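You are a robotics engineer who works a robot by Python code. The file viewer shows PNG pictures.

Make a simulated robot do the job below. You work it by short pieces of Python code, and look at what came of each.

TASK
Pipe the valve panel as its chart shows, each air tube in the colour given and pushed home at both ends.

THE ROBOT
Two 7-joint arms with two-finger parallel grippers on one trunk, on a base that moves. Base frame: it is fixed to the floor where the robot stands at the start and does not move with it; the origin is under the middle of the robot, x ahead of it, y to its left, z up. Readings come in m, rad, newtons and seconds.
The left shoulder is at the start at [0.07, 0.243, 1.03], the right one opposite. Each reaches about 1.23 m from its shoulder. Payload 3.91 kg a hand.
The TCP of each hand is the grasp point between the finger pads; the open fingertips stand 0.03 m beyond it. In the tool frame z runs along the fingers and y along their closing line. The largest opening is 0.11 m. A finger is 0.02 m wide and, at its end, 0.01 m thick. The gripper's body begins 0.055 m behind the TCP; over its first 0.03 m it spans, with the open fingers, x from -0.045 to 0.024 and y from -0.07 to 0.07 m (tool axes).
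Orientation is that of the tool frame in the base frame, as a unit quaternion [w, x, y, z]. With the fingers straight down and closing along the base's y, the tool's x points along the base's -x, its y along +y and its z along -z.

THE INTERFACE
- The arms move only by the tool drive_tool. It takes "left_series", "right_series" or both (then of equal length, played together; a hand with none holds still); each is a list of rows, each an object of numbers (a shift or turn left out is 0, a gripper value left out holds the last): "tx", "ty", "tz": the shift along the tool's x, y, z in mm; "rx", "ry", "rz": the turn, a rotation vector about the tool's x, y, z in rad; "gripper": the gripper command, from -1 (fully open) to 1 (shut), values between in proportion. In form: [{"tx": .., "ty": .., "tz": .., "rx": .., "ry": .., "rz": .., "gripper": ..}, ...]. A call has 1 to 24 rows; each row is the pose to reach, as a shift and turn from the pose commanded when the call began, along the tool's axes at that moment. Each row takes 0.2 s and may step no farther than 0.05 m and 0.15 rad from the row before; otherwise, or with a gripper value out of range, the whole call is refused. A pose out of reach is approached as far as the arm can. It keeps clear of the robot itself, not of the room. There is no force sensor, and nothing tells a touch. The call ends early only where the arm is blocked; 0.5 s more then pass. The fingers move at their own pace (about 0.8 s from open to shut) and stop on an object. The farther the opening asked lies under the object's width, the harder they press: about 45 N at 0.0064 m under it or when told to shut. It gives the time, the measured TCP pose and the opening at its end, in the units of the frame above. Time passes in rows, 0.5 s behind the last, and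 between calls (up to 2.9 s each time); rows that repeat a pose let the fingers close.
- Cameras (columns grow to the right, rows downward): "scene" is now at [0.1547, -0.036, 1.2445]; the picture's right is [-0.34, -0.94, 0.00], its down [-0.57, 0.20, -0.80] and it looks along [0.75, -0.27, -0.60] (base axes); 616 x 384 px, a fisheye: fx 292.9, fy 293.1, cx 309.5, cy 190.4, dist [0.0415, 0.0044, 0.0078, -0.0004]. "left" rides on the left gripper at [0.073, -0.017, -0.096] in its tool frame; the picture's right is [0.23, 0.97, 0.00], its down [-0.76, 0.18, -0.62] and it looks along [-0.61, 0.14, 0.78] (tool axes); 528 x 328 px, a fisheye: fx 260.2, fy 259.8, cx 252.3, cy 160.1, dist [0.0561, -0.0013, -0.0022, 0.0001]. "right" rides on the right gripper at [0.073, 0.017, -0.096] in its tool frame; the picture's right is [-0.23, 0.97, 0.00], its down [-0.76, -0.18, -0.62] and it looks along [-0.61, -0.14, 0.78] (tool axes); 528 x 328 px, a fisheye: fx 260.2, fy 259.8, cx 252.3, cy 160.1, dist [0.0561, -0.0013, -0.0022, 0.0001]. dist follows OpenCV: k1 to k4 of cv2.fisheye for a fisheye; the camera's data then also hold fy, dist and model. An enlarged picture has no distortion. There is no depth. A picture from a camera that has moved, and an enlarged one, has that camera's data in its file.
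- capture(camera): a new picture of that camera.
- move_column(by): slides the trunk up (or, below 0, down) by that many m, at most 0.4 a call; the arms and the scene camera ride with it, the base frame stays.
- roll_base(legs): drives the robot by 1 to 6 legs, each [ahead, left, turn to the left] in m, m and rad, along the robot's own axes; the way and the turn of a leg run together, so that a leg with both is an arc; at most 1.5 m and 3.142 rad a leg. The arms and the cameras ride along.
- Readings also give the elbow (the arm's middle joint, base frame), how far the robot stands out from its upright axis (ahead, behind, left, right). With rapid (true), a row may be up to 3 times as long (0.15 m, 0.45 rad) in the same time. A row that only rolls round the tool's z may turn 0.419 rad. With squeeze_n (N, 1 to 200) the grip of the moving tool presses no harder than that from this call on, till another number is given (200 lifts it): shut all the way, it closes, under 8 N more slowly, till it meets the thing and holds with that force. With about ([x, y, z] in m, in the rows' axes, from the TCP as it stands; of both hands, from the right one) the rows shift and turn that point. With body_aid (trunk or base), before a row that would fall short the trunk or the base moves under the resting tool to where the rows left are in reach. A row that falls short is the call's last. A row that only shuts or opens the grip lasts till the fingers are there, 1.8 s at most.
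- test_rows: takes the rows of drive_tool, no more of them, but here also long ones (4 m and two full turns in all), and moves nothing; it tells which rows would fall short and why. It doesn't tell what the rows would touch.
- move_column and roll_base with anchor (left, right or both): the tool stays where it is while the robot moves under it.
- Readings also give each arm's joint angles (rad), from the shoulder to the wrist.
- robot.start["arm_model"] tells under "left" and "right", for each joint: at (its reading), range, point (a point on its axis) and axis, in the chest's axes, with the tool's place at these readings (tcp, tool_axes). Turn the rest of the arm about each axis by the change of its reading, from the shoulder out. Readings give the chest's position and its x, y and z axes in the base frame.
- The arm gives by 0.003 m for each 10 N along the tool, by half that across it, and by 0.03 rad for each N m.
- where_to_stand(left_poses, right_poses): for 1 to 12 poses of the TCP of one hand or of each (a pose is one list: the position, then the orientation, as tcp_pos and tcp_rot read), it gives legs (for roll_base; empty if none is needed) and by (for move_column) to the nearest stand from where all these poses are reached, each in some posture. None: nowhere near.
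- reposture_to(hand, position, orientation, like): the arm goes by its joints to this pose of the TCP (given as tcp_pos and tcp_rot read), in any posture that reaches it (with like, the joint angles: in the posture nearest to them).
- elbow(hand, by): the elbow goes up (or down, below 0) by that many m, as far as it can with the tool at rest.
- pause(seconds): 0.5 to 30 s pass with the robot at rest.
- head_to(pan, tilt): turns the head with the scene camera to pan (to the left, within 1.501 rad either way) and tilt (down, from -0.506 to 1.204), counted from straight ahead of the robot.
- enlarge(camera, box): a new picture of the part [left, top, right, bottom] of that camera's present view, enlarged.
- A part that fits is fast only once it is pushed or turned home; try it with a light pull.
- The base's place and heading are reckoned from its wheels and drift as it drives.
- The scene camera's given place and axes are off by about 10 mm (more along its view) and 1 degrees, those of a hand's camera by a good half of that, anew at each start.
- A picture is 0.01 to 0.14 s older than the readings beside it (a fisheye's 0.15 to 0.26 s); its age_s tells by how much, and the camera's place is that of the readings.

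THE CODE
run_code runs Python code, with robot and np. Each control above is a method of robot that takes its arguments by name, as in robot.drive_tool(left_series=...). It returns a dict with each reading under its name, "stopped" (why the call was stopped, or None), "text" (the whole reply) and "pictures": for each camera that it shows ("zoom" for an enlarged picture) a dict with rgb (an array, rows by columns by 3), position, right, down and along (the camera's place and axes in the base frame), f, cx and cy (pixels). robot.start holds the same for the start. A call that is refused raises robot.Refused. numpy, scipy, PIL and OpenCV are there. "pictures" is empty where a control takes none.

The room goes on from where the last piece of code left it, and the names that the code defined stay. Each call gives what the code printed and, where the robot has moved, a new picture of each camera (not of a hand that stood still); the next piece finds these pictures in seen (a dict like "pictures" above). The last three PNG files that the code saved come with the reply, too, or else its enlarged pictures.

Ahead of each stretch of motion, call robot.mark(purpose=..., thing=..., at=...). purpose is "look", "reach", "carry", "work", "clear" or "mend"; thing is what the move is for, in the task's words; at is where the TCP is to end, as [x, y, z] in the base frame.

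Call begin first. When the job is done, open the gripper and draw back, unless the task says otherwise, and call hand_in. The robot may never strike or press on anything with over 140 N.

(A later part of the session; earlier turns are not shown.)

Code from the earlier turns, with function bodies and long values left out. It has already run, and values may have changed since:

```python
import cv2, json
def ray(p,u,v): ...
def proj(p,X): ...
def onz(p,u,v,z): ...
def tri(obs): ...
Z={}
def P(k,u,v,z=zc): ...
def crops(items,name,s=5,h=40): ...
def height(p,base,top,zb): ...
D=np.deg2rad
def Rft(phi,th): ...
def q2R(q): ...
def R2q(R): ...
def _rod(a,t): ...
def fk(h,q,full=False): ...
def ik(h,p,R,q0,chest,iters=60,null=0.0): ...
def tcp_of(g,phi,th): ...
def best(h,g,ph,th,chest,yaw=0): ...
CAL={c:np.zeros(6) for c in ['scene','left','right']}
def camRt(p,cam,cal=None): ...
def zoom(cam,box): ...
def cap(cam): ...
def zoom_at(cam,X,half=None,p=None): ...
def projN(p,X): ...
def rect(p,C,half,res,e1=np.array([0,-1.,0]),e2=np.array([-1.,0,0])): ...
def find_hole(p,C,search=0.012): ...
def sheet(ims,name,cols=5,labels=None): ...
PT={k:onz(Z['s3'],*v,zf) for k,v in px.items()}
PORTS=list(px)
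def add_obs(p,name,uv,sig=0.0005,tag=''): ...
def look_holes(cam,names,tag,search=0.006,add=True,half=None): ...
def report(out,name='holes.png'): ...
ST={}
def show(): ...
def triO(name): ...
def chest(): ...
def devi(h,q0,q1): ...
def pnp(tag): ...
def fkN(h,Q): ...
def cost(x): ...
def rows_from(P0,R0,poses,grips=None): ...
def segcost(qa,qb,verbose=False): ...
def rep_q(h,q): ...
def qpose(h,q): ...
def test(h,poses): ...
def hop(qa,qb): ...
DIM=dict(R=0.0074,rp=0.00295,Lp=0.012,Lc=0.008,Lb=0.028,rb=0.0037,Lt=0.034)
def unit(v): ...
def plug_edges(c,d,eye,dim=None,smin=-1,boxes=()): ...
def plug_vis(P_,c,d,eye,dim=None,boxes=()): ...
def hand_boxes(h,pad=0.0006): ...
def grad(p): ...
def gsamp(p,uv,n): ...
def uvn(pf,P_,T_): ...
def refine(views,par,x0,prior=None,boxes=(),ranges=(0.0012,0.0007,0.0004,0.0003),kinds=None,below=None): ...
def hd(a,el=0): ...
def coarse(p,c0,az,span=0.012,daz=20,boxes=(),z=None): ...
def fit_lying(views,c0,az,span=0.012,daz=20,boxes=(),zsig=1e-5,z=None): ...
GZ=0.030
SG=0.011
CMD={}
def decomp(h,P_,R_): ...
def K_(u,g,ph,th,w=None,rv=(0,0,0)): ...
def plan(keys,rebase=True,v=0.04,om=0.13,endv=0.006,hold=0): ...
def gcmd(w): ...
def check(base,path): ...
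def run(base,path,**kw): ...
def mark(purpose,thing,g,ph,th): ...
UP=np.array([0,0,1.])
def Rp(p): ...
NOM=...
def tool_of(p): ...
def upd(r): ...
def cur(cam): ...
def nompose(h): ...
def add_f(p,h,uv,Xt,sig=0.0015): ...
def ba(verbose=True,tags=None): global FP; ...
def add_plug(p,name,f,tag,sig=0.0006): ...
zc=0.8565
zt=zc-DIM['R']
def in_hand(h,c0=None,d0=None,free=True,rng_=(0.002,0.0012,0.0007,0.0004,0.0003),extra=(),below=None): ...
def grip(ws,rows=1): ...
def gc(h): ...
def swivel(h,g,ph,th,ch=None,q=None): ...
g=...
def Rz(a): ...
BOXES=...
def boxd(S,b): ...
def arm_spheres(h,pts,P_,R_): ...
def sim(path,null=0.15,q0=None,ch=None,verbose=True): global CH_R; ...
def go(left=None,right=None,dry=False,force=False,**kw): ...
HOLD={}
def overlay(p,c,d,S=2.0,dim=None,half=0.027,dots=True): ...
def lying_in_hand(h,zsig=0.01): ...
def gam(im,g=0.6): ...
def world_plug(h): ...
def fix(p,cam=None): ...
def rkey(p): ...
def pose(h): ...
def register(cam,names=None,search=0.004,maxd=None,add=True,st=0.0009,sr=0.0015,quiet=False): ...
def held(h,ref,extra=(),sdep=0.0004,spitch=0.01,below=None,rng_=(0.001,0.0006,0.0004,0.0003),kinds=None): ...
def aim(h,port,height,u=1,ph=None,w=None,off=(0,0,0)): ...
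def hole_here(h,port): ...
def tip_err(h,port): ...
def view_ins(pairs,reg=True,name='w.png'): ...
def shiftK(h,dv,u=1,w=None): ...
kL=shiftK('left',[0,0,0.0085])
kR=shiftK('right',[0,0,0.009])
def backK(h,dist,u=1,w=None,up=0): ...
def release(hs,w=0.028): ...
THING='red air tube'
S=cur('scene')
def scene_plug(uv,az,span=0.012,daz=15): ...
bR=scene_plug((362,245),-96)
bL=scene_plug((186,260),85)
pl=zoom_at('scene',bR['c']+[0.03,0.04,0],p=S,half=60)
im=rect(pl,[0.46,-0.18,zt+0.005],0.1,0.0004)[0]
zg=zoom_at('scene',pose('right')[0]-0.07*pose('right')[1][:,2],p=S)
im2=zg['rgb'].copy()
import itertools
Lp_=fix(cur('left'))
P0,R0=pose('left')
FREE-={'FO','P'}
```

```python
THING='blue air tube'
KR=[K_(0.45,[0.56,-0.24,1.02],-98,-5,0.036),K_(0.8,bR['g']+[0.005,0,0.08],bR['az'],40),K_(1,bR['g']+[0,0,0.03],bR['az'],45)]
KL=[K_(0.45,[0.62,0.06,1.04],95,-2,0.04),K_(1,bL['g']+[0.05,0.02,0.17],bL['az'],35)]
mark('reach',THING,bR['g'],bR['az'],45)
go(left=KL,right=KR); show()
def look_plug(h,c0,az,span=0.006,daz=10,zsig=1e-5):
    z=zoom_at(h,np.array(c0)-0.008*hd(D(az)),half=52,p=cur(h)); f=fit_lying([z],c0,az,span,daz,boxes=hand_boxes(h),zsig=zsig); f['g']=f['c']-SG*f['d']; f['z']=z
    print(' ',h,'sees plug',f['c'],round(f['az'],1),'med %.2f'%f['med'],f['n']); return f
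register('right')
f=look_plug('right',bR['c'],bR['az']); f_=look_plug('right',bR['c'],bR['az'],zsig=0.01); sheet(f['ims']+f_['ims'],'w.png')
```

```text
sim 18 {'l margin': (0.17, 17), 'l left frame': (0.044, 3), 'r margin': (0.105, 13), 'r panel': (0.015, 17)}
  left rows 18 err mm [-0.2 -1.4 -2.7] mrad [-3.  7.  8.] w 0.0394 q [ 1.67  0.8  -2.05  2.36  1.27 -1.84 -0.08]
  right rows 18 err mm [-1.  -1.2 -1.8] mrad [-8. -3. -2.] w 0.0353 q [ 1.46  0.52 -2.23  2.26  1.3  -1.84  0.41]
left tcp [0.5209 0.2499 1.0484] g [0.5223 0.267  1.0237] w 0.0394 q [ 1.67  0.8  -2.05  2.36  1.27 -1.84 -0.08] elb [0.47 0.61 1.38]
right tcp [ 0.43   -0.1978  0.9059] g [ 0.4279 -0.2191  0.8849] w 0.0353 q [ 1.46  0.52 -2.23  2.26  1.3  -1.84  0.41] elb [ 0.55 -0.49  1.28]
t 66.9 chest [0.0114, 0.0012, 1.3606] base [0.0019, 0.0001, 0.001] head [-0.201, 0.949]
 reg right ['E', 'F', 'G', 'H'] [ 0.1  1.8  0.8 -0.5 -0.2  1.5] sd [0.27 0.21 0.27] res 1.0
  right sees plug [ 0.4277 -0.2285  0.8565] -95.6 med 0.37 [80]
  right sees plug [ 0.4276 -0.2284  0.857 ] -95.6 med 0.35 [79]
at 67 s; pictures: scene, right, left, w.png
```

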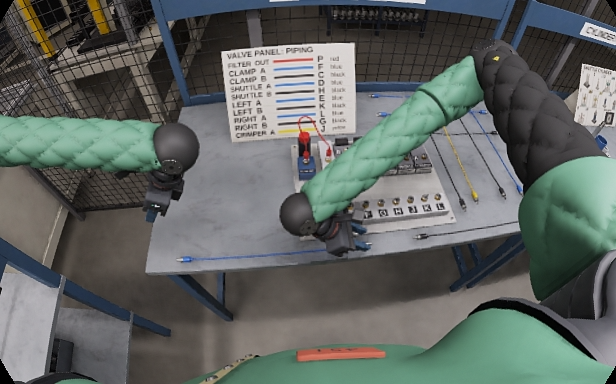

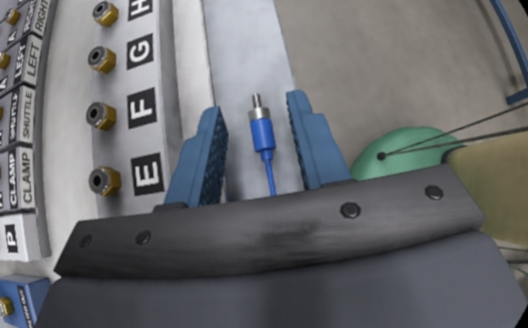

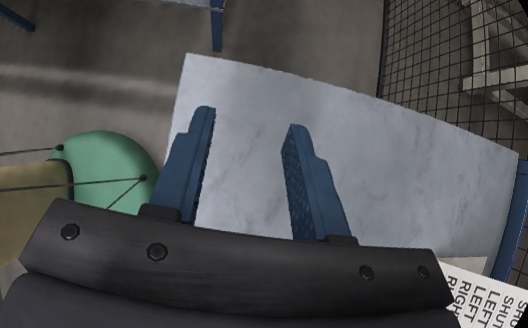

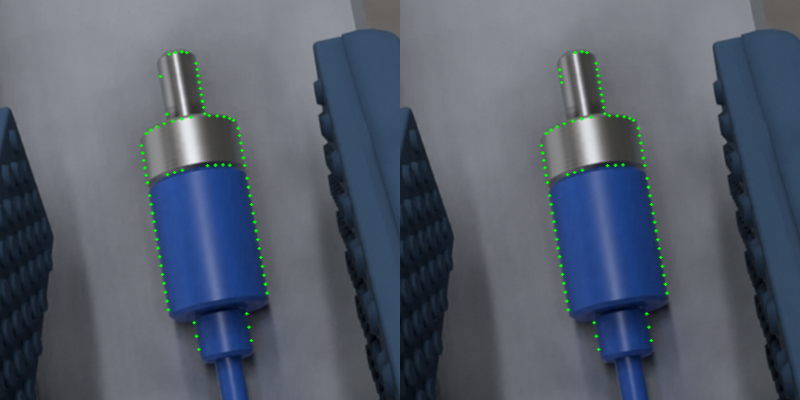

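```python
def take(h,f,w=0.030):
    mark('reach',THING,f['g'],f['az'],45)
    az=f['az']; ph0=decomp(h,*pose(h))[1]; az=az+360*round((ph0-az)/360)
    go(**{h:[K_(1,f['g']+[0,0,0.0002],az,45,w)]},v=0.015,endv=0.004)
    fo=lying_in_hand(h)
    if abs(fo['off'][1])>0.004 or abs(fo['off'][2])>0.0028 or abs(fo['off'][0])>0.003: sheet(fo['ims'],'w.png'); raise RuntimeError('plug not well placed')
    grip({h:0.0})
    if not 0.012<ST[h+'_gripper_width']<0.0155: raise RuntimeError('odd width')
    HOLD[h]=held(h,fo); return fo['ims']+HOLD[h]['ims']
ims=take('right',f)
g=f['g']
KR=[K_(0.15,g+[0,0.003,0.012],f['az'],40),K_(0.8,g+[0.01,0.03,0.05],f['az'],-15)]
KL=[K_(0.6,bL['g']+[0.015,0,0.11],bL['az'],43),K_(1,bL['g']+[0,-0.004,0.03],bL['az'],45,0.04)]
mark('reach',THING,bL['g'],bL['az'],45)
go(left=KL,right=KR); show()
fl=look_plug('left',bL['c']+[0,-0.004,0],bL['az'],span=0.015); sheet(ims+fl['ims'],'w.png')
```

```text
sim 5 {'r margin': (0.193, 0), 'r bench': (0.038, 4), 'r panel': (-0.014, 4)}
Traceback (most recent call last):
  File "code61", line 11, in <module>
    ims=take('right',f)
  File "code61", line 5, in take
    go(**{h:[K_(1,f['g']+[0,0,0.0002],az,45,w)]},v=0.015,endv=0.004)
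    ~~^^^^^^^^^^^^^^^^^^^^^^^^^^^^^^^^^^^^^^^^^^^^^^^^^^^^^^^^^^^^^^
  File "code45", line 7, in go
    if bad and not force: raise RuntimeError('not run '+str(bad))
                          ^^^^^^^^^^^^^^^^^^^^^^^^^^^^^^^^^^^^^^^
RuntimeError: not run {'r panel': (-0.014, 4)}
at 67 s; pictures: none, as the robot has not moved
```

```python
def arm_spheres(h,pts,P_,R_):
    S=[];r=[]
    for a,b,r0,r1,n in[(pts[2],pts[3],0.08,0.075,6),(pts[3],pts[5],0.075,0.05,9),(pts[5],P_-0.125*R_[:,2],0.055,0.042,3)]:
        for s in np.linspace(0,1,n): S.append(a+s*(b-a)); r.append(r0+s*(r1-r0))
    for y in(-0.046,-0.02,0.02,0.046):
        for x in(-0.015,0.015):
            for z in(-0.064,-0.09): S.append(P_+R_@[x,y,z]); r.append(0.012)
    for y in(-0.012,0.012): S.append(P_+R_@[-0.035,y,-0.068]); r.append(0.014)
    S.append(P_+R_@(NOM[h][0]+[0.006,0,-0.008])); r.append(0.02)
    return np.array(S),np.array(r)
BOXES['panel']=(np.array([0.615,-0.30,0.869]),Rz(-5.4),np.array([0.138,0.21,0.019]))
BOXES['panel fittings']=(np.array([0.615,-0.30,0.885]),Rz(-5.4),np.array([0.105,0.20,0.017]))
ims=take('right',f)
g=f['g']
KR=[K_(0.15,g+[0,0.003,0.012],f['az'],40),K_(0.8,g+[0.01,0.03,0.05],f['az'],-15)]
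KL=[K_(0.6,bL['g']+[0.015,0,0.11],bL['az'],43),K_(1,bL['g']+[0,-0.004,0.03],bL['az'],45,0.04)]
mark('reach',THING,bL['g'],bL['az'],45)
go(left=KL,right=KR); show()
fl=look_plug('left',bL['c']+[0,-0.004,0],bL['az'],span=0.015); sheet(ims+fl['ims'],'w.png')
```

```text
sim 5 {'r margin': (0.193, 0), 'r bench': (0.037, 4), 'r panel': (0.014, 4), 'r panel fittings': (0.031, 4)}
  right rows 5 err mm [ 0.7 -0.2 -0.2] mrad [4. 1. 4.] w 0.0304 q [ 1.43  0.51 -2.25  2.22  1.26 -1.81  0.39]
right lying: c [ 7.96  1.5  38.34] along/side/below [0.53 1.5  0.27] dt [0.71  0.008 0.704] med 0.42 [ 0.427  -0.2291  0.8561]
  right width 0.0135
right held: c [ 8.5  -0.04 38.99] below 0.35 pitch 45.2 yaw -0.0 med 0.69 [48]
  sim 13 {'l margin': (0.164, 1), 'r margin': (0.083, 8), 'r bench': (0.048, 0), 'r panel': (0.023, 0), 'r panel fittings': (0.034, 0)}
  left rows 13 err mm [ 1.4 -0.3  1.8] mrad [-5. -2.  0.] w 0.0394 q [ 1.5   0.57 -2.26  2.26  1.13 -1.84  0.17]
  right rows 13 err mm [-0.1 -1.5  0.1] mrad [ 5.  1. -6.] w 0.0135 q [ 1.45  1.08 -2.09  2.45  1.01 -0.97  0.02]
left tcp [0.4722 0.2231 0.9095] g [0.4743 0.2441 0.8882] w 0.0394 q [ 1.5   0.57 -2.26  2.26  1.13 -1.84  0.17] elb [0.54 0.51 1.31]
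right tcp [ 0.4379 -0.1968  0.9356] g [ 0.4387 -0.189   0.9067] w 0.0135 q [ 1.45  1.08 -2.09  2.45  1.01 -0.97  0.02] elb [ 0.35 -0.71  1.31]
t 72.8 chest [0.0109, -0.001, 1.3605] base [0.0019, 0.0001, 0.001] head [-0.201, 0.949]
  left sees plug [0.4743 0.2568 0.8565] 84.7 med 0.40 [81]
at 73 s; pictures: scene, right, left, w.png
```

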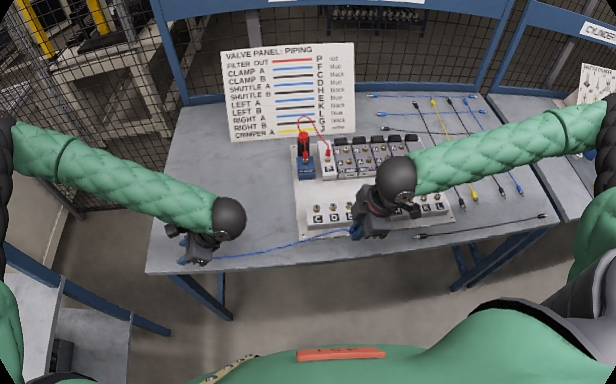

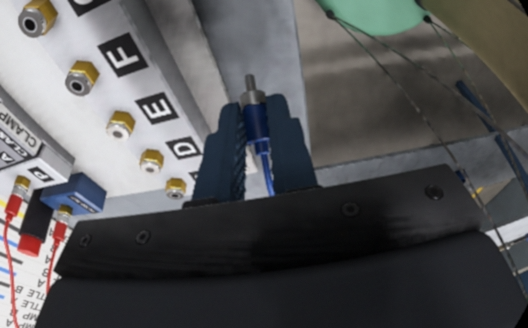

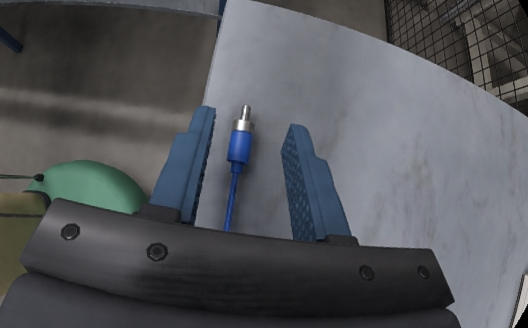

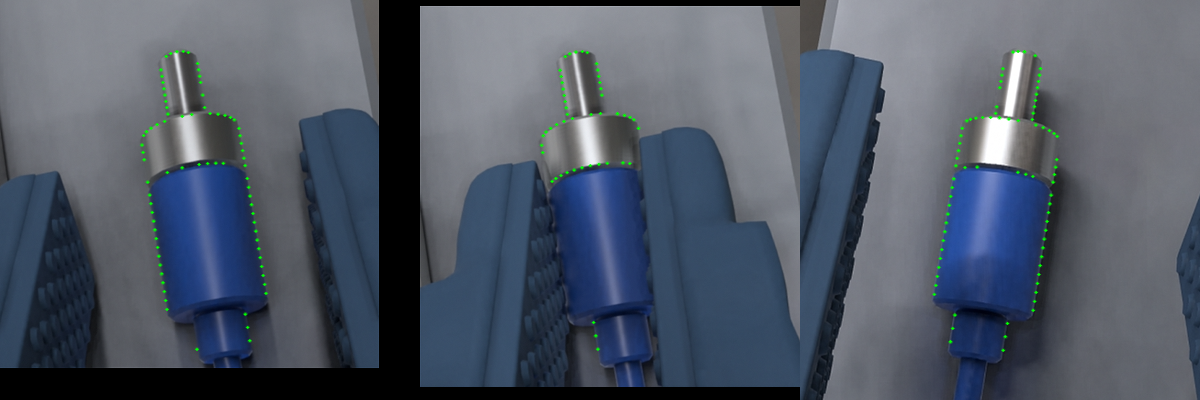

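```python
ims=take('left',fl)
gl=fl['g']
KL=[K_(0.12,gl+[0,-0.02,0.025],85,40),K_(0.5,[0.48,0.03,1.0],115,8),K_(1,PT['F']+[0,0,0.10],174.6,-45)]
KR=[K_(0.15,[0.45,-0.20,0.96],-96,-25),K_(0.55,[0.60,-0.24,1.03],-96,-42),K_(1,PT['clA']+[0,0,0.10],-95,-45)]
mark('carry',THING,PT['clA']+[0,0,0.03],-95,-45)
go(left=KL,right=KR,v=0.035,om=0.12); show()
def panel_view(X=(0.6,-0.27,0.95),half=85): return zoom_at('scene',np.array(X),half=half,p=cur('scene'))['rgb']
sheet(ims,'w0.png'); sheet([panel_view()],'w.png')
```

```text
sim 5 {'l margin': (0.179, 0), 'l bench': (0.037, 4)}
  left rows 5 err mm [-0.2 -0.   0.1] mrad [11. -1. -7.] w 0.0306 q [ 1.46  0.56 -2.28  2.21  1.1  -1.83  0.17]
left lying: c [ 7.65 -1.5  34.65] along/side/below [-2.3  -1.5  -2.12] dt [ 0.699 -0.004  0.715] med 0.30 [0.4727 0.2548 0.8592]
  left width 0.0136
left held: c [ 7.53 -0.22 34.6 ] below -2.07 pitch 44.3 yaw -0.0 med 0.71 [33]
  sim 23 {'l margin': (0.191, 0), 'l bench': (0.043, 0), 'r margin': (0.062, 1)}
  left rows 23 err mm [1.8 3.7 2.2] mrad [-5. -3.  1.] w 0.0135 q [ 1.27  0.03 -1.78  2.1   0.46 -1.85  1.92]
  right rows 23 err mm [-2.   0.6  0.8] mrad [-3. -2.  1.] w 0.0135 q [ 1.5   1.17 -1.87  1.98  2.08 -0.7  -1.05]
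left tcp [ 0.5055 -0.2411  1.0254] g [ 0.5267 -0.2432  1.0042] w 0.0135 q [ 1.27  0.03 -1.78  2.1   0.46 -1.85  1.92] elb [0.59 0.22 1.19]
right tcp [ 0.6737 -0.2674  1.0241] g [ 0.6755 -0.2463  1.0028] w 0.0135 q [ 1.5   1.17 -1.87  1.98  2.08 -0.7  -1.05] elb [ 0.31 -0.73  1.33]
t 79.8 chest [0.0113, -0.0061, 1.3582] base [0.0019, 0.0001, 0.001] head [-0.201, 0.949]
at 80 s; pictures: scene, right, left, w0.png, w.png
```

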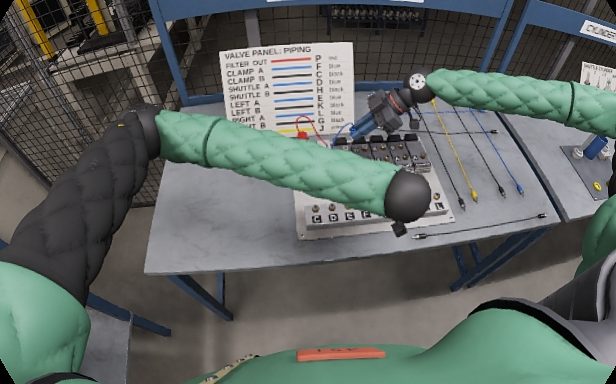

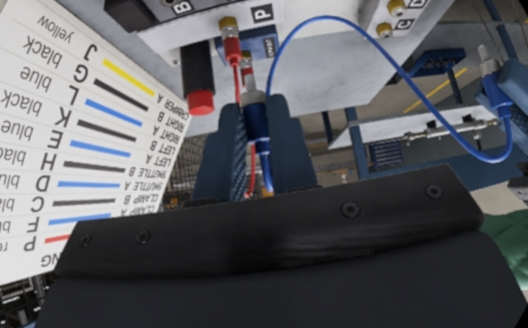

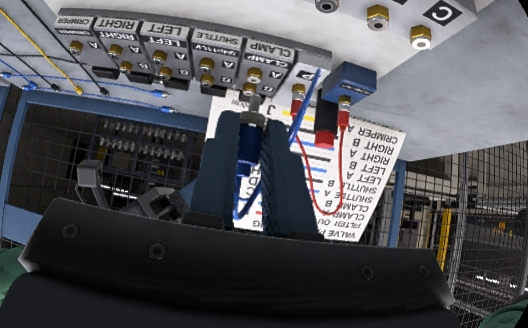

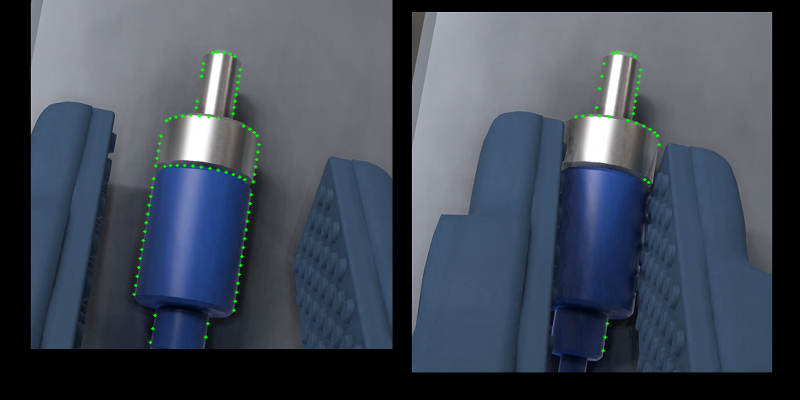

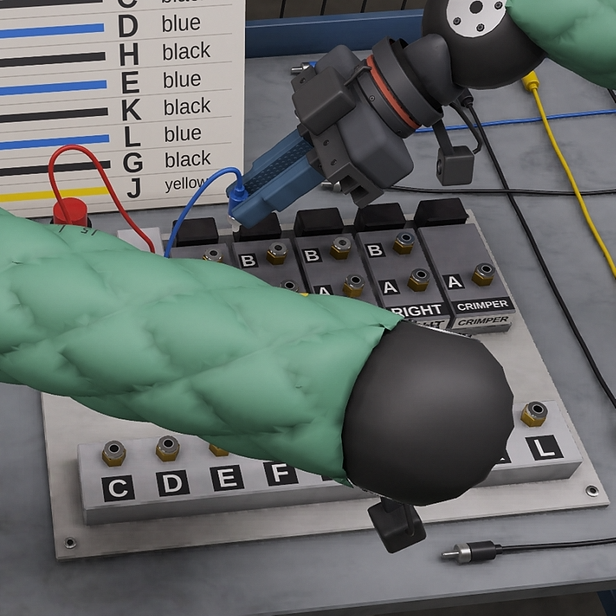

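```python
def both_boxes(pad=0.0003): return hand_boxes('left',pad)+hand_boxes('right',pad)
def cross(h,cams,sdep=0.005,rng_=(0.002,0.0012,0.0006,0.0004,0.0003)):
    c,d=world_plug(h); ex=[zoom_at(k,c-0.011*d,p=cur(k)) for k in cams]
    f=held(h,HOLD[h],extra=ex,sdep=sdep,rng_=rng_); return f,[gam(overlay(v,f['c'],f['d'],1.0),0.7) for v in f['views']]
for c_ in['scene','left','right']: register(c_)
fa,i1=cross('left',['right']); fb,i2=cross('right',['scene'])
sheet(i1+i2,'w.png',4)
```

```text
reg scene 11 [-0.1 -0.3  0.1  0.4  0.   0.2] sd [0.49 0.55 0.57] res 0.8
 reg left ['C', 'D'] [-0.9  1.5 -0.9  1.3  0.5 -0.5] sd [0.54 0.41 0.52] res 1.7
 reg right ['C', 'D'] [ 0.1 -0.1 -0.3 -0.3 -0.1  0. ] sd [0.5  0.68 0.55] res 0.2
left held: c [ 6.94 -0.25 35.93] below -0.71 pitch 44.4 yaw 0.0 med 0.70 [45, 49]
right held: c [ 9.6   0.04 37.45] below -1.52 pitch 47.0 yaw -0.0 med 0.72 [45, 41]
at 80 s; pictures: w.png
```

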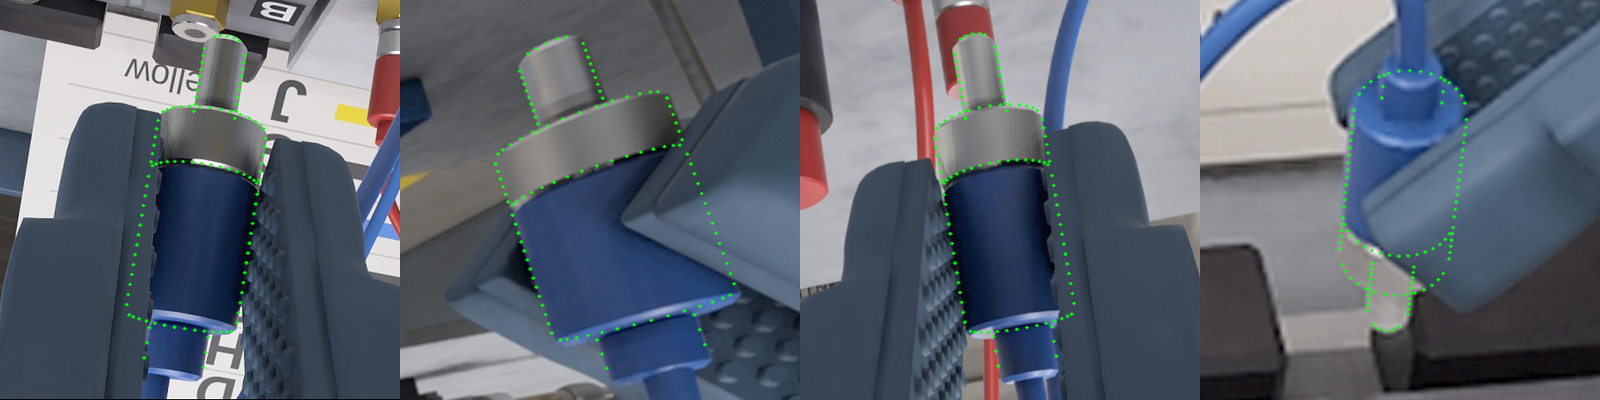

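```python
def set_below(h,ref,below,pitch=None):
    # slide the estimate along the hand camera's line of sight to the given depth in the fingers
    eye=NOM[h][0]+NOM[h][1]@CAL[h][:3]; v=ref['ct']-eye; n=np.array([-0.7071,0,0.7071]); t=(below/1000-(ref['ct']-[0,0,GZ])@n)/(v@n)
    dt=ref['dt'] if pitch is None else np.array([np.sin(D(pitch)),0,np.cos(D(pitch))])
    return dict(ct=ref['ct']+t*v,dt=dt)
HOLD['left']=held('left',set_below('left',fa,-0.7),sdep=0.0001); HOLD['right']=held('right',set_below('right',fb,-0.3,45.5),sdep=0.0001,spitch=0.003)
kL=aim('left','F',0.004); kR=aim('right','clA',0.004)
mark('carry',THING,kR['g'],kR['ph'],kR['th'])
go(left=[kL],right=[kR],v=0.02,endv=0.003,hold=1)
for c_ in['scene','left','right']: register(c_)
tip_err('left','F'); tip_err('right','clA')
fa,i1=cross('left',['right'])
def own_view(h,half=0.018):
    c,d=world_plug(h); z=zoom_at(h,c,p=cur(h)); return gam(overlay(z,c+0.012*d,d,1.0,half=half,dots=False),0.7)
sheet(i1+[own_view('left'),own_view('right')],'w.png',4)
```

```text
left held: c [ 6.81 -0.17 35.81] below -0.70 pitch 44.4 yaw 0.0 med 0.90 [43]
right held: c [ 8.88 -0.1  38.46] below -0.30 pitch 45.5 yaw -0.0 med 0.61 [41]
  sim 8 {'l margin': (0.18, 0), 'r panel fittings': (0.048, 6)}
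  left rows 8 err mm [ 1.1 -2.7  1.5] mrad [3. 1. 2.] w 0.0135 q [ 1.21  0.02 -1.88  2.02  0.37 -1.79  1.95]
  right rows 8 err mm [ 1.3  0.2 -0.6] mrad [ 5. -2.  2.] w 0.0135 q [ 1.4   1.12 -1.88  1.92  2.09 -0.63 -1.14]
 reg scene 7 [ 0.1  0.1 -0.2 -0.2  0.1 -0.2] sd [0.6  0.66 0.67] res 1.2
 reg left 8 [-0.7  0.2  0.3  0.6 -0.1  0.5] sd [0.1  0.11 0.2 ] res 1.1
 reg right ['D', 'E', 'F', 'clB', 'shB'] [-0.7  0.4  0.7  0.1  0.3 -0.5] sd [0.24 0.1  0.16] res 2.5
  left F tip-hole: side -2.25 back -0.60 up 5.77
  right clA tip-hole: side -0.61 back -0.94 up 4.25
left held: c [ 6.62 -0.05 37.11] below 0.35 pitch 44.1 yaw 0.0 med 0.74 [39, 51]
at 82 s; pictures: scene, right, left, w.png
```

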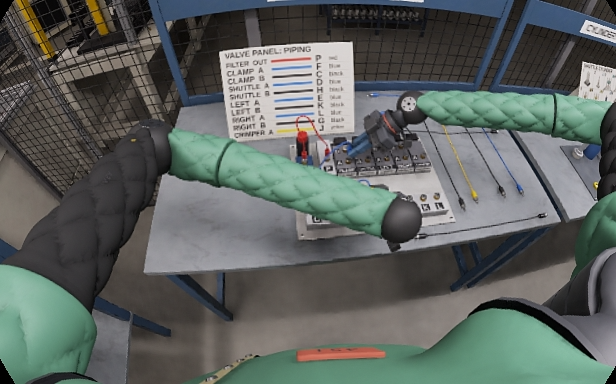

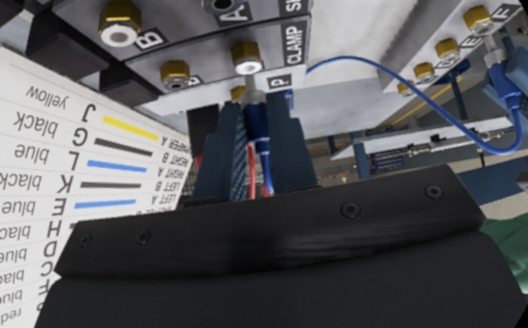

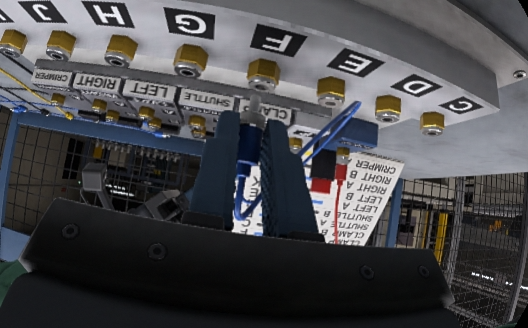

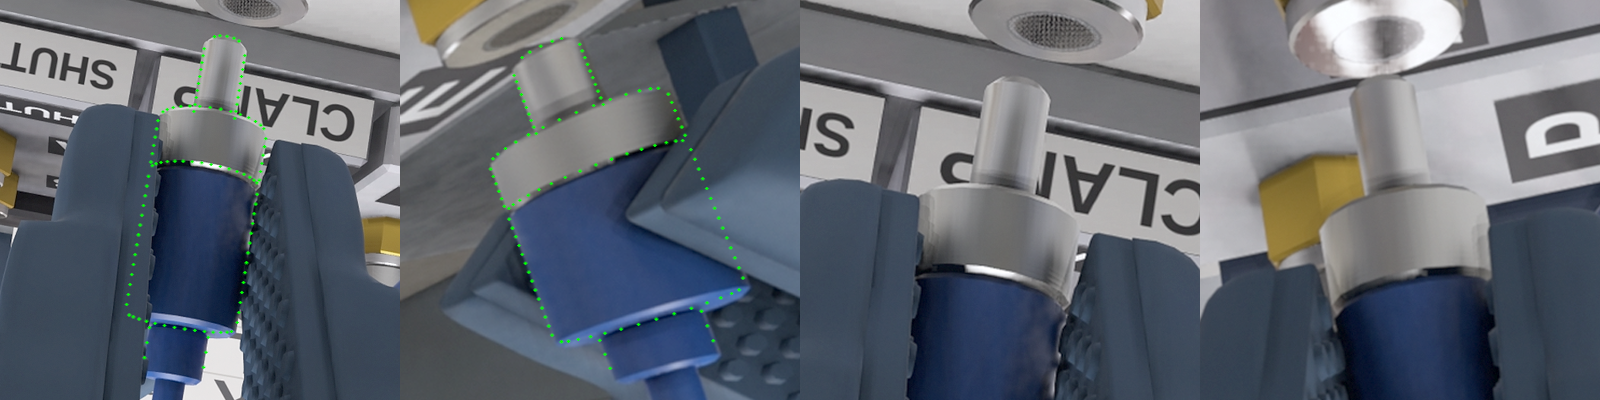

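```python
HOLD['left']=fa
def enter(pairs):
    k={h:[aim(h,n,0.0022,0.45),aim(h,n,0.001,0.6),aim(h,n,-0.004)] for h,n in pairs}; h=pairs[-1][0]
    mark('work',THING,k[h][-1]['g'],k[h][-1]['ph'],k[h][-1]['th'])
    go(**k,v=0.0025,endv=0.0025,hold=1)
    return view_ins(pairs)
def view_ins(pairs,name=None):
    ims=[]; E={}
    for h,n in pairs:
        register(h,[k for k in PORTS if k not in [b for a,b in pairs]],quiet=True,add=False)
        E[h]=tip_err(h,n); c,d=world_plug(h); z=zoom_at(h,c,p=cur(h)); ims.append(gam(overlay(z,c+0.010*d,d,1.0,half=0.018,dots=False),0.7))
    return E,ims
PAIRS=[('left','F'),('right','clA')]
E,ims=enter(PAIRS); sheet(ims,'w.png',4)
```

```text
sim 7 {'r panel': (0.054, 5), 'r panel fittings': (0.04, 5)}
  left rows 7 err mm [0.3 0.4 0.2] mrad [-5. -6.  1.] w 0.0135 q [ 1.2   0.02 -1.89  2.02  0.34 -1.78  1.96]
  right rows 7 err mm [0.8 1.5 1.4] mrad [2. 1. 0.] w 0.0135 q [ 1.41  1.12 -1.91  1.91  2.1  -0.62 -1.15]
  left F tip-hole: side -1.04 back 0.44 up -1.14
  right clA tip-hole: side -0.11 back -0.89 up -1.44
at 84 s; pictures: scene, right, left, w.png
```

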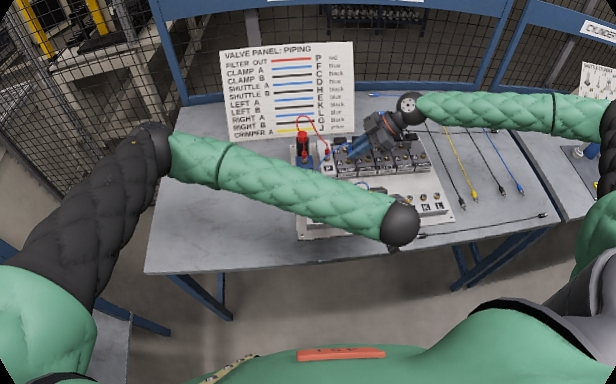

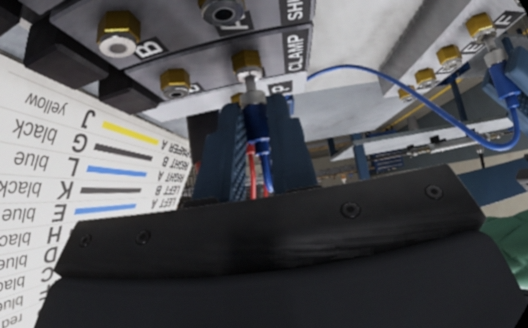

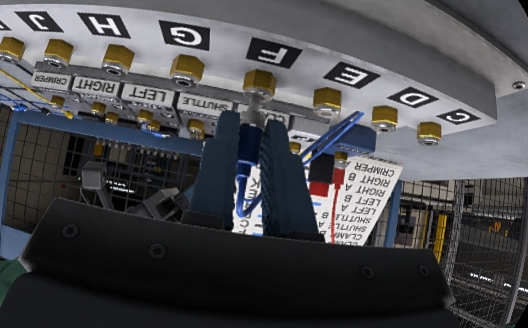

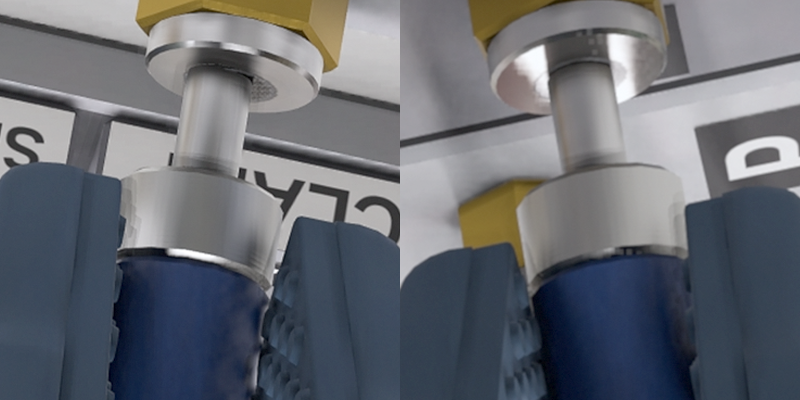

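```python
def entry_view(h,n,cam=None,half=0.0095,draw=True,S=300):
    cam=cam or h; z=zoom_at(cam,PT[n],p=cur(cam)); pf=fix(z); ce=projN(pf,PT[n]+[0,0,0.001]); s=S/(half*pf['f']/((PT[n]-pf['position'])@pf['along']))
    im=gam(cv2.warpAffine(z['rgb'],np.array([[s,0,S-s*ce[0]],[0,s,S-s*ce[1]]]),(2*S,2*S),flags=cv2.INTER_CUBIC),0.8)
    if draw:
        c,d=world_plug(h); cp=c+d*(PT[n][2]-c[2])/d[2]; a=np.linspace(0,2*np.pi,36,endpoint=False); ring=np.stack([np.cos(a),np.sin(a),0*a],1)
        for C_,r_,col in[(PT[n],0.0034,(255,0,0)),(PT[n]-[0,0,0.0003],0.0073,(255,255,0)),(cp,DIM['rp'],(0,255,0))]:
            for u in projN(pf,C_+r_*ring): cv2.circle(im,tuple(int(8*t) for t in (s*(u-ce)+S)),10,col,-1,cv2.LINE_AA,3)
    return im
sheet([entry_view('left','F'),entry_view('right','clA')],'w.png')
```

```text
at 84 s; pictures: w.png
```

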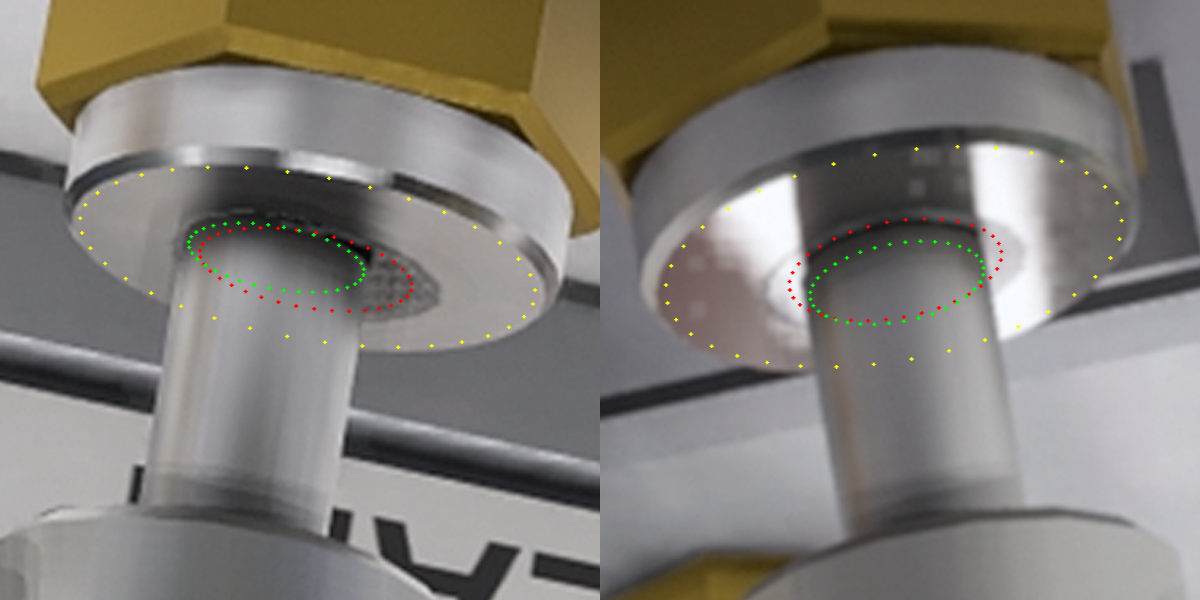

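```python
DIM['rp']=0.0029
yL=pose('left')[1][:,1]; bk=np.cross(UP,yL); dl=0.0012*yL-0.0003*bk
mark('work',THING,gc('right')-[0,0,0.003],-95,-45)
go(left=[shiftK('left',dl+[0,0,0.001],0.4),shiftK('left',dl-[0,0,0.003])],right=[shiftK('right',[0,0,0],0.4),shiftK('right',[0,0,-0.003])],rebase=False,v=0.002,endv=0.002,hold=1)
E,ims=view_ins(PAIRS); sheet([entry_view(h,n,S=200) for h,n in PAIRS],'w.png')
```

```text
sim 5 {'r panel': (0.051, 3), 'r panel fittings': (0.037, 3)}
  left rows 5 err mm [-0.1 -0.   1. ] mrad [-9. -5.  0.] w 0.0135 q [ 1.2   0.02 -1.89  2.01  0.34 -1.78  1.96]
  right rows 5 err mm [0.5 1.3 0.7] mrad [ 6. -1. -0.] w 0.0135 q [ 1.4   1.12 -1.9   1.91  2.11 -0.61 -1.17]
  left F tip-hole: side 0.08 back -0.17 up -4.07
  right clA tip-hole: side -0.09 back -1.27 up -4.51
at 85 s; pictures: scene, right, w.png
```

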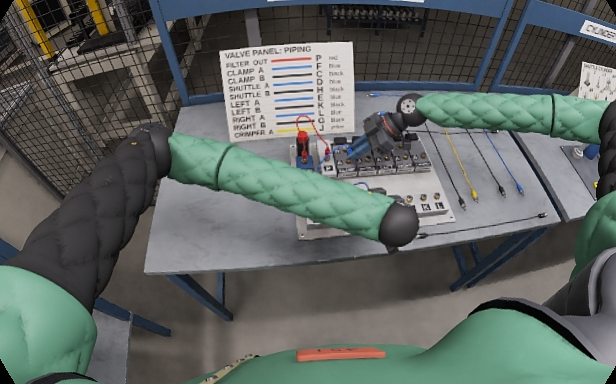

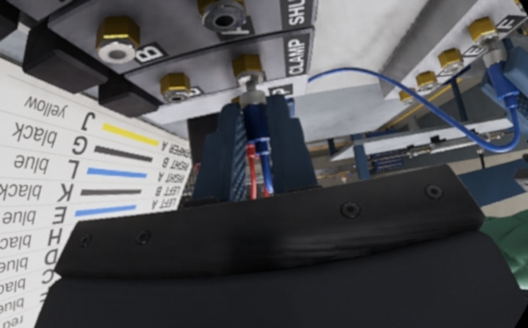

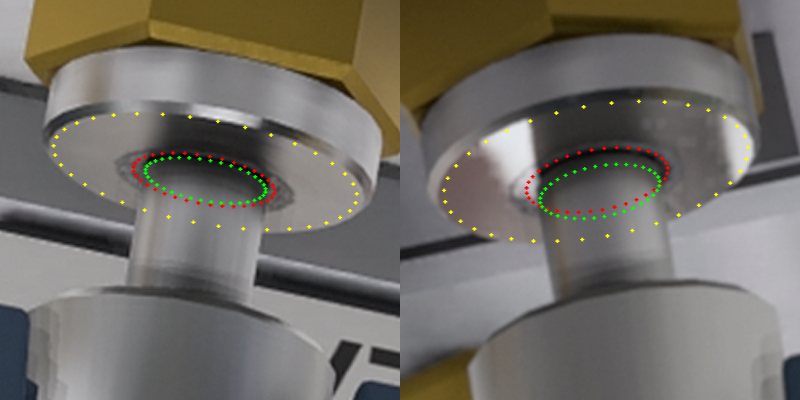

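```python
def press(pairs,dz):
    k={h:[shiftK(h,[0,0,-dz[h]])] for h,n in pairs}; h=pairs[-1][0]
    mark('work',THING,k[h][-1]['g'],k[h][-1]['ph'],k[h][-1]['th'])
    go(**k,rebase=False,v=0.004,endv=0.002,hold=1)
    return view_ins(pairs)
E1,i1=press(PAIRS,{'left':0.0128,'right':0.0122})
if all(e[2]<-0.011 for e in E1.values()):
    E2,i2=press(PAIRS,{'left':-0.0095,'right':-0.0095}); sheet(i1+i2,'w.png',4)
else: sheet(i1,'w.png',4)
```

```text
sim 6 {'r panel': (0.039, 5), 'r panel fittings': (0.025, 5)}
  left rows 6 err mm [-0.9 -1.   7.8] mrad [ -9. -17.  -1.] w 0.0135 q [ 1.2   0.02 -1.91  2.    0.32 -1.77  1.97]
  right rows 6 err mm [0.5 0.4 5.8] mrad [14.  0.  2.] w 0.0135 q [ 1.37  1.11 -1.89  1.88  2.13 -0.62 -1.2 ]
  left F tip-hole: side 0.08 back -0.38 up -12.05
  right clA tip-hole: side -0.17 back -1.16 up -12.20
  sim 6 {'r panel': (0.04, 0), 'r panel fittings': (0.026, 0)}
  left rows 6 err mm [-0.5 -1.4 -1.9] mrad [-3.  4.  1.] w 0.0135 q [ 1.19  0.02 -1.9   2.01  0.35 -1.78  1.96]
  right rows 6 err mm [ 0.3  0.1 -1.9] mrad [ 1.  3. -1.] w 0.0135 q [ 1.39  1.11 -1.9   1.9   2.09 -0.61 -1.16]
  left F tip-hole: side 0.08 back -0.07 up -12.00
  right clA tip-hole: side -0.07 back -0.92 up -12.08
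at 87 s; pictures: scene, right, left, w.png
```

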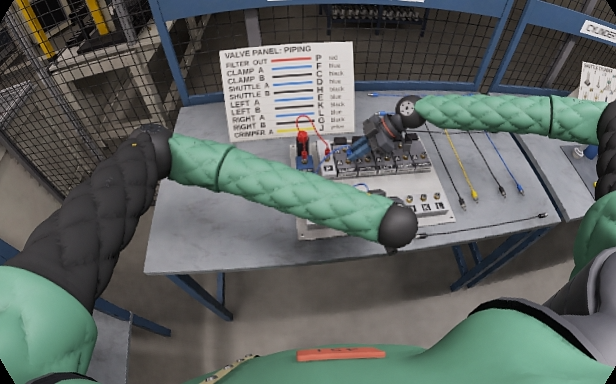

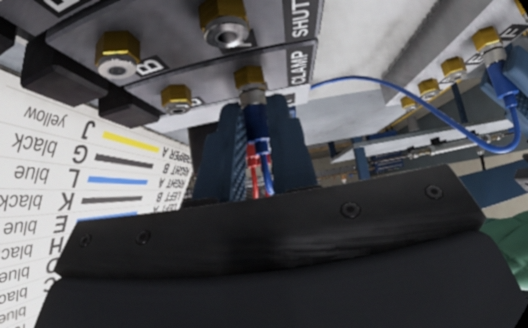

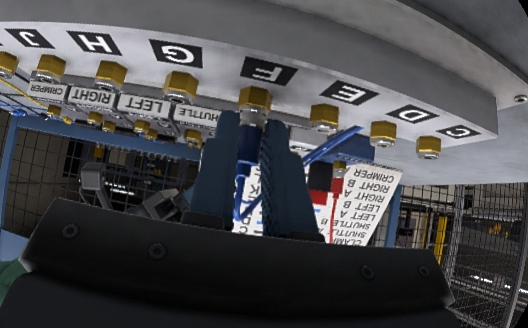

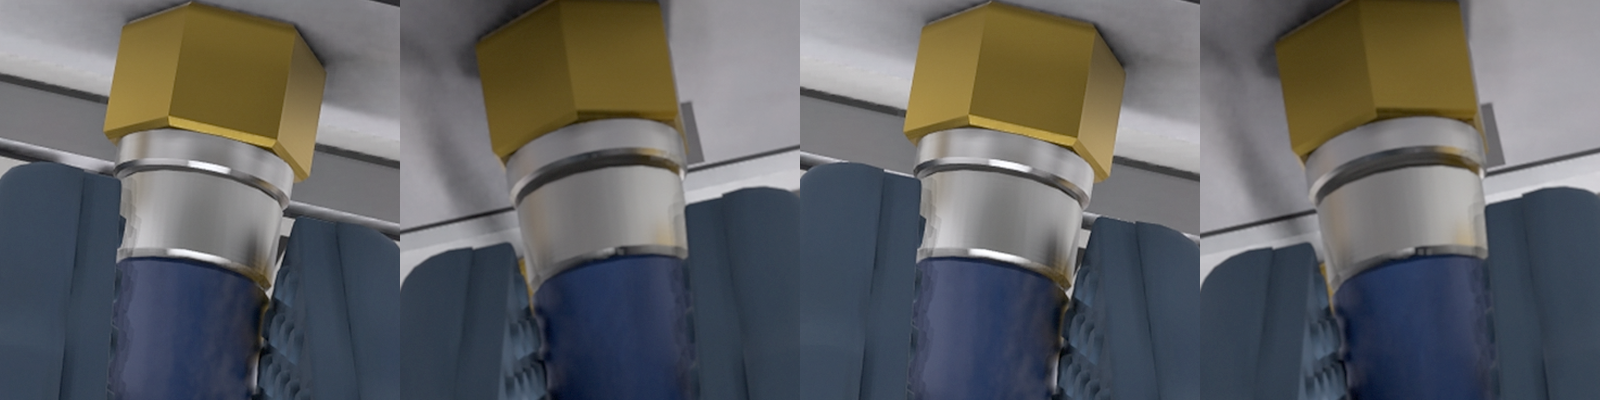

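```python
release(['left','right'])
go(left=[backK('left',0.05,up=0.01)],right=[backK('right',0.05,up=0.01)],rebase=False,v=0.025,endv=0.025)
FREE-={'F','clA'}
H_=0.923
kp={'yelL':('left',[0.492,-0.614,zc],170,45),'yelR':('right',[0.935,-0.69,zc],-10,45),'acL':('left',[0.828,-0.425,zc],80,45),'acR':('right',[0.745,-0.885,zc],-100,45),
'b1L':('left',[0.90,-0.44,zc],85,45),'b1R':('right',[0.863,-0.905,zc],-95,45),'bRL':('left',[0.473,-0.807,zc],174,45),'bRR':('right',[0.925,-0.85,zc],-6,45),
'kFL':('left',[0.412,-0.38,zc],84,45),'kFR':('right',[0.363,-0.84,zc],-96,45),
'C':('left',[0.537,-0.118,H_],174,-45),'E':('left',[0.529,-0.204,H_],174,-45),'H':('left',[0.517,-0.333,H_],174,-45),'L':('left',[0.505,-0.46,H_],174,-45),
'car':('left',[0.5,-0.33,1.04],174,-32),'clB':('right',[0.724,-0.251,H_],-55,-45),'leA':('right',[0.667,-0.367,H_],-65,-45),'riA':('right',[0.661,-0.427,H_],-15,-45)}
res=[]
for bx,by,yaw,dz in itertools.product([-0.06,-0.10,-0.14],[-0.55,-0.65],[0,0.15],[0.25,0.33,0.42]):
    ch=np.array([0.0084+bx,by,1.028+dz]); ms={k:best(v[0],*v[1:],ch,yaw)[0] for k,v in kp.items()}
    o_=sorted(ms.items(),key=lambda a:a[1]); res.append((o_[0][1],bx,by,yaw,dz,[(k,round(float(v),2)) for k,v in o_[:4]]))
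for r_ in sorted(res,reverse=True)[:10]: print(r_[1:])
for bx,dz in [(0.0,0.33),(0.03,0.33),(-0.03,0.25),(0,0.25),(-0.06,0.2)]:
    ch=np.array([0.0084+bx,-0.62,1.028+dz]); a=best('left',[1.008,-0.453,zc],84,45,ch); b=best('right',[0.965,-0.912,zc],-96,45,ch); print(bx,dz,round(a[0],2),a[1].round(2),round(b[0],2))
S=fix(cur('scene')); print('feet',[onz(S,*uv,0).round(2) for uv in[(452,290),(470,285),(230,318)]])
```

```text
left width 0.0277
  right width 0.0285
  sim 4 {'l margin': (0.119, 3), 'r panel': (0.054, 0), 'r panel fittings': (0.04, 0)}
  left rows 4 err mm [-1.9  1.6  0. ] mrad [-4. -2.  0.] w 0.0277 q [ 1.2   0.   -1.86  2.1   0.37 -1.88  1.97]
  right rows 4 err mm [1.6 0.5 0.3] mrad [-1.  2. -1.] w 0.0285 q [ 1.43  1.19 -1.86  1.92  2.12 -0.7  -1.17]
(-0.1, -0.65, 0.15, 0.33, [('car', 0.18), ('kFL', 0.21), ('kFR', 0.21), ('acR', 0.23)])
(-0.06, -0.65, 0.15, 0.42, [('car', 0.17), ('kFL', 0.17), ('kFR', 0.21), ('acR', 0.26)])
(-0.1, -0.65, 0.15, 0.25, [('car', 0.14), ('L', 0.15), ('H', 0.19), ('acR', 0.2)])
(-0.14, -0.55, 0, 0.25, [('car', 0.14), ('H', 0.18), ('kFR', 0.18), ('L', 0.2)])
(-0.1, -0.55, 0.15, 0.25, [('kFR', 0.11), ('car', 0.13), ('b1L', 0.16), ('H', 0.17)])
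(-0.06, -0.65, 0, 0.42, [('car', 0.11), ('clB', 0.12), ('kFL', 0.15), ('kFR', 0.22)])
(-0.1, -0.65, 0, 0.33, [('clB', 0.1), ('car', 0.11), ('L', 0.17), ('kFL', 0.17)])
(-0.06, -0.65, 0.15, 0.33, [('car', 0.1), ('L', 0.17), ('H', 0.2), ('kFL', 0.2)])
(-0.06, -0.55, 0, 0.42, [('car', 0.09), ('kFR', 0.16), ('kFL', 0.21), ('H', 0.25)])
(-0.1, -0.55, 0, 0.33, [('car', 0.09), ('kFR', 0.17), ('H', 0.19), ('L', 0.21)])
0.0 0.33 0.34 [ 1.21  0.07 -1.58  0.62  0.71 -1.67 -1.01] 0.28
0.03 0.33 0.3 [ 1.25  0.15 -1.71  0.81  0.83 -1.7  -0.9 ] 0.27
-0.03 0.25 0.31 [ 1.31  0.05 -1.61  0.59  0.77 -1.7  -1.07] 0.25
0 0.25 0.28 [ 1.36  0.14 -1.75  0.79  0.91 -1.73 -0.95] 0.24
-0.06 0.2 0.33 [ 1.34 -0.03 -1.51  0.42  0.68 -1.68 -1.19] 0.24
feet [array([ 0.38, -0.89,  0.  ]), array([ 0.37, -1.02,  0.  ]), array([0.5 , 0.33, 0.  ])]
at 90 s; pictures: scene, right, left
```

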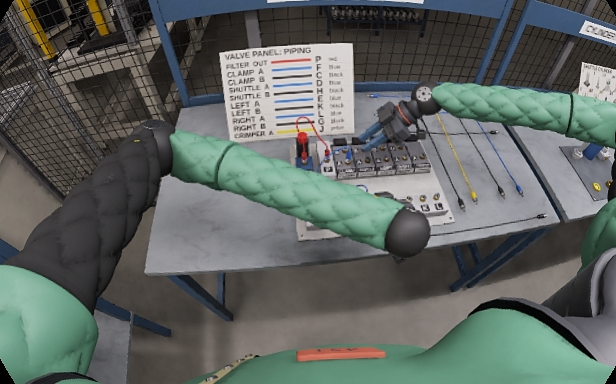

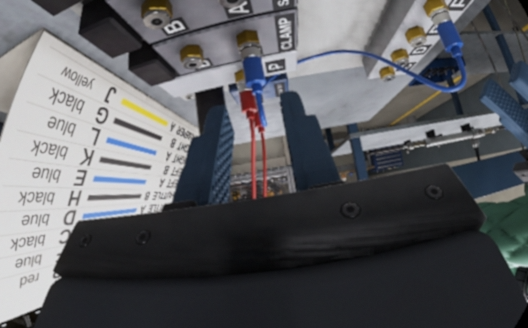

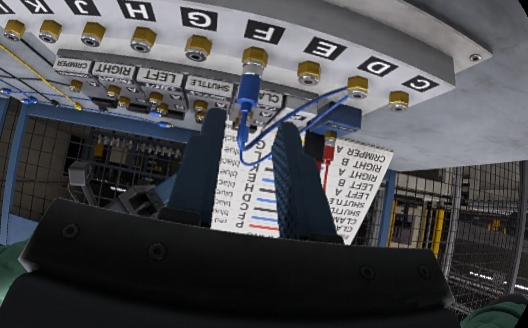

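```python
ba()
robot.mark(purpose='look',thing='floor to the right',at=[float(x) for x in pose('right')[0]])
upd(robot.head_to(pan=-1.45,tilt=0.85))
```

```text
scene [ 1.66 -2.05  8.32  4.34 -1.49 -1.05] sd [0.91 0.74 0.84 0.93 1.17 0.89]
left [ 0.66 -3.    2.1   5.97  1.38  3.81] sd [0.22 0.21 0.33 1.21 1.29 0.83]
right [-2.45  5.38 -0.76 -4.47  4.43 -5.72] sd [0.18 0.17 0.31 0.91 0.97 0.78]
('t16', 'right') 3 [-0.03 -0.26  0.54 -0.19 -1.02  0.56] rms mrad 0.12
('t17', 'left') 1 [ 0.94  0.08 -0.06  0.06 -0.1   0.62] rms mrad 0.07
('t18', 'right') 3 [-0.66  0.16  0.16  0.19  0.65  0.09] rms mrad 0.10
('t19', 'right') 3 [-0.12 -0.08 -0.04  0.44  0.31  0.04] rms mrad 0.20
('t20', 'scene') 14 [-0.62  0.31  0.09 -0.37 -0.17 -0.18] rms mrad 0.14
('t21', 'right') 4 [ 0.24  0.95 -0.04 -0.05 -0.04  0.74] rms mrad 0.16
('t22', 'scene') 11 [ 0.02 -0.25 -0.02  0.17  0.03  0.24] rms mrad 0.08
('t23', 'left') 2 [-0.78  0.64 -1.08  0.53  0.61 -0.26] rms mrad 0.61
('t24', 'right') 2 [ 0.02 -0.23 -0.53 -0.39 -0.18  0.2 ] rms mrad 0.13
('t25', 'scene') 7 [ 0.11 -0.   -0.16 -0.18  0.11 -0.06] rms mrad 0.10
('t26', 'left') 8 [-0.32 -0.41 -0.04 -0.46  0.11  0.44] rms mrad 0.12
('t27', 'right') 5 [-0.5   0.28  0.35  0.11  0.82  0.04] rms mrad 0.39
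fingers [-0.4087  1.1319] [0.6 3.2 1.  1.1 0.2 1.2 0.9 1.1 0.7 0.9 1.1 1.1 0.4 1.7]
C [ 0.5367 -0.1188  0.9018] P [ 0.6982 -0.187   0.9018] sd [0.26 0.27 0.23]
at 91 s; pictures: scene
```

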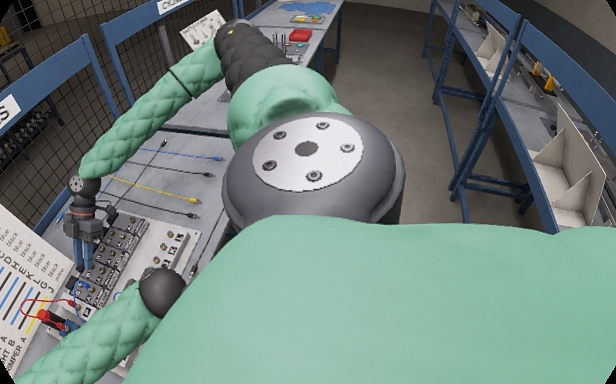

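```python
Z['bk']=zoom('scene',[410,40,616,246]); S=fix(cur('scene'))
for uv in [(449,200),(466,222),(433,103),(422,62)]: print(uv,onz(S,*uv,0).round(2))
for uv in [(555,228),(495,95),(600,130),(525,20)]: print(uv,[onz(S,*uv,z).round(2) for z in (0.85,1.22)])
```

```text
(449, 200) [-0.8  -1.49  0.  ]
(466, 222) [-0.9 -1.3  0. ]
(433, 103) [-0.94 -2.86  0.  ]
(422, 62) [-1.03 -3.97  0.  ]
(555, 228) [array([-0.75, -0.65,  0.85]), array([-0.32, -0.36,  1.22])]
(495, 95) [array([-0.82, -1.56,  0.85]), array([-0.35, -0.79,  1.22])]
(600, 130) [array([-1.6 , -1.44,  0.85]), array([-0.72, -0.74,  1.22])]
(525, 20) [array([-2.49, -4.26,  0.85]), array([-1.14, -2.07,  1.22])]
at 91 s; pictures: 531_zoom.png
```

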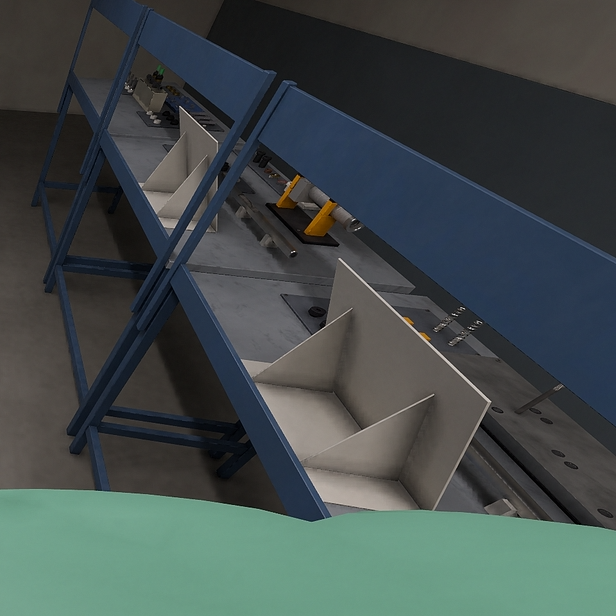

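```python
THING='blue air tube'
robot.mark(purpose='reach',thing=THING,at=[float(x) for x in pose('right')[0]+[0,-0.61,0]])
upd(robot.head_to(pan=0.12,tilt=0.88))
r=upd(robot.roll_base(legs=[[0.0,-0.61,0.0]])); show(); print(r['stopped'])
```

```text
left tcp [ 0.4636 -0.845   0.9785] g [ 0.4851 -0.8472  0.9576] w 0.0277 q [ 1.2   0.01 -1.86  2.1   0.37 -1.88  1.98] elb [ 0.57 -0.4   1.16]
right tcp [ 0.6708 -0.908   0.9842] g [ 0.6726 -0.8871  0.9628] w 0.0285 q [ 1.43  1.19 -1.86  1.93  2.12 -0.7  -1.16] elb [ 0.29 -1.33  1.32]
t 98.2 chest [0.0087, -0.6124, 1.3623] base [-0.0024, -0.6038, -0.008] head [0.119, 0.878]
None
at 98 s; pictures: scene, right, left
```

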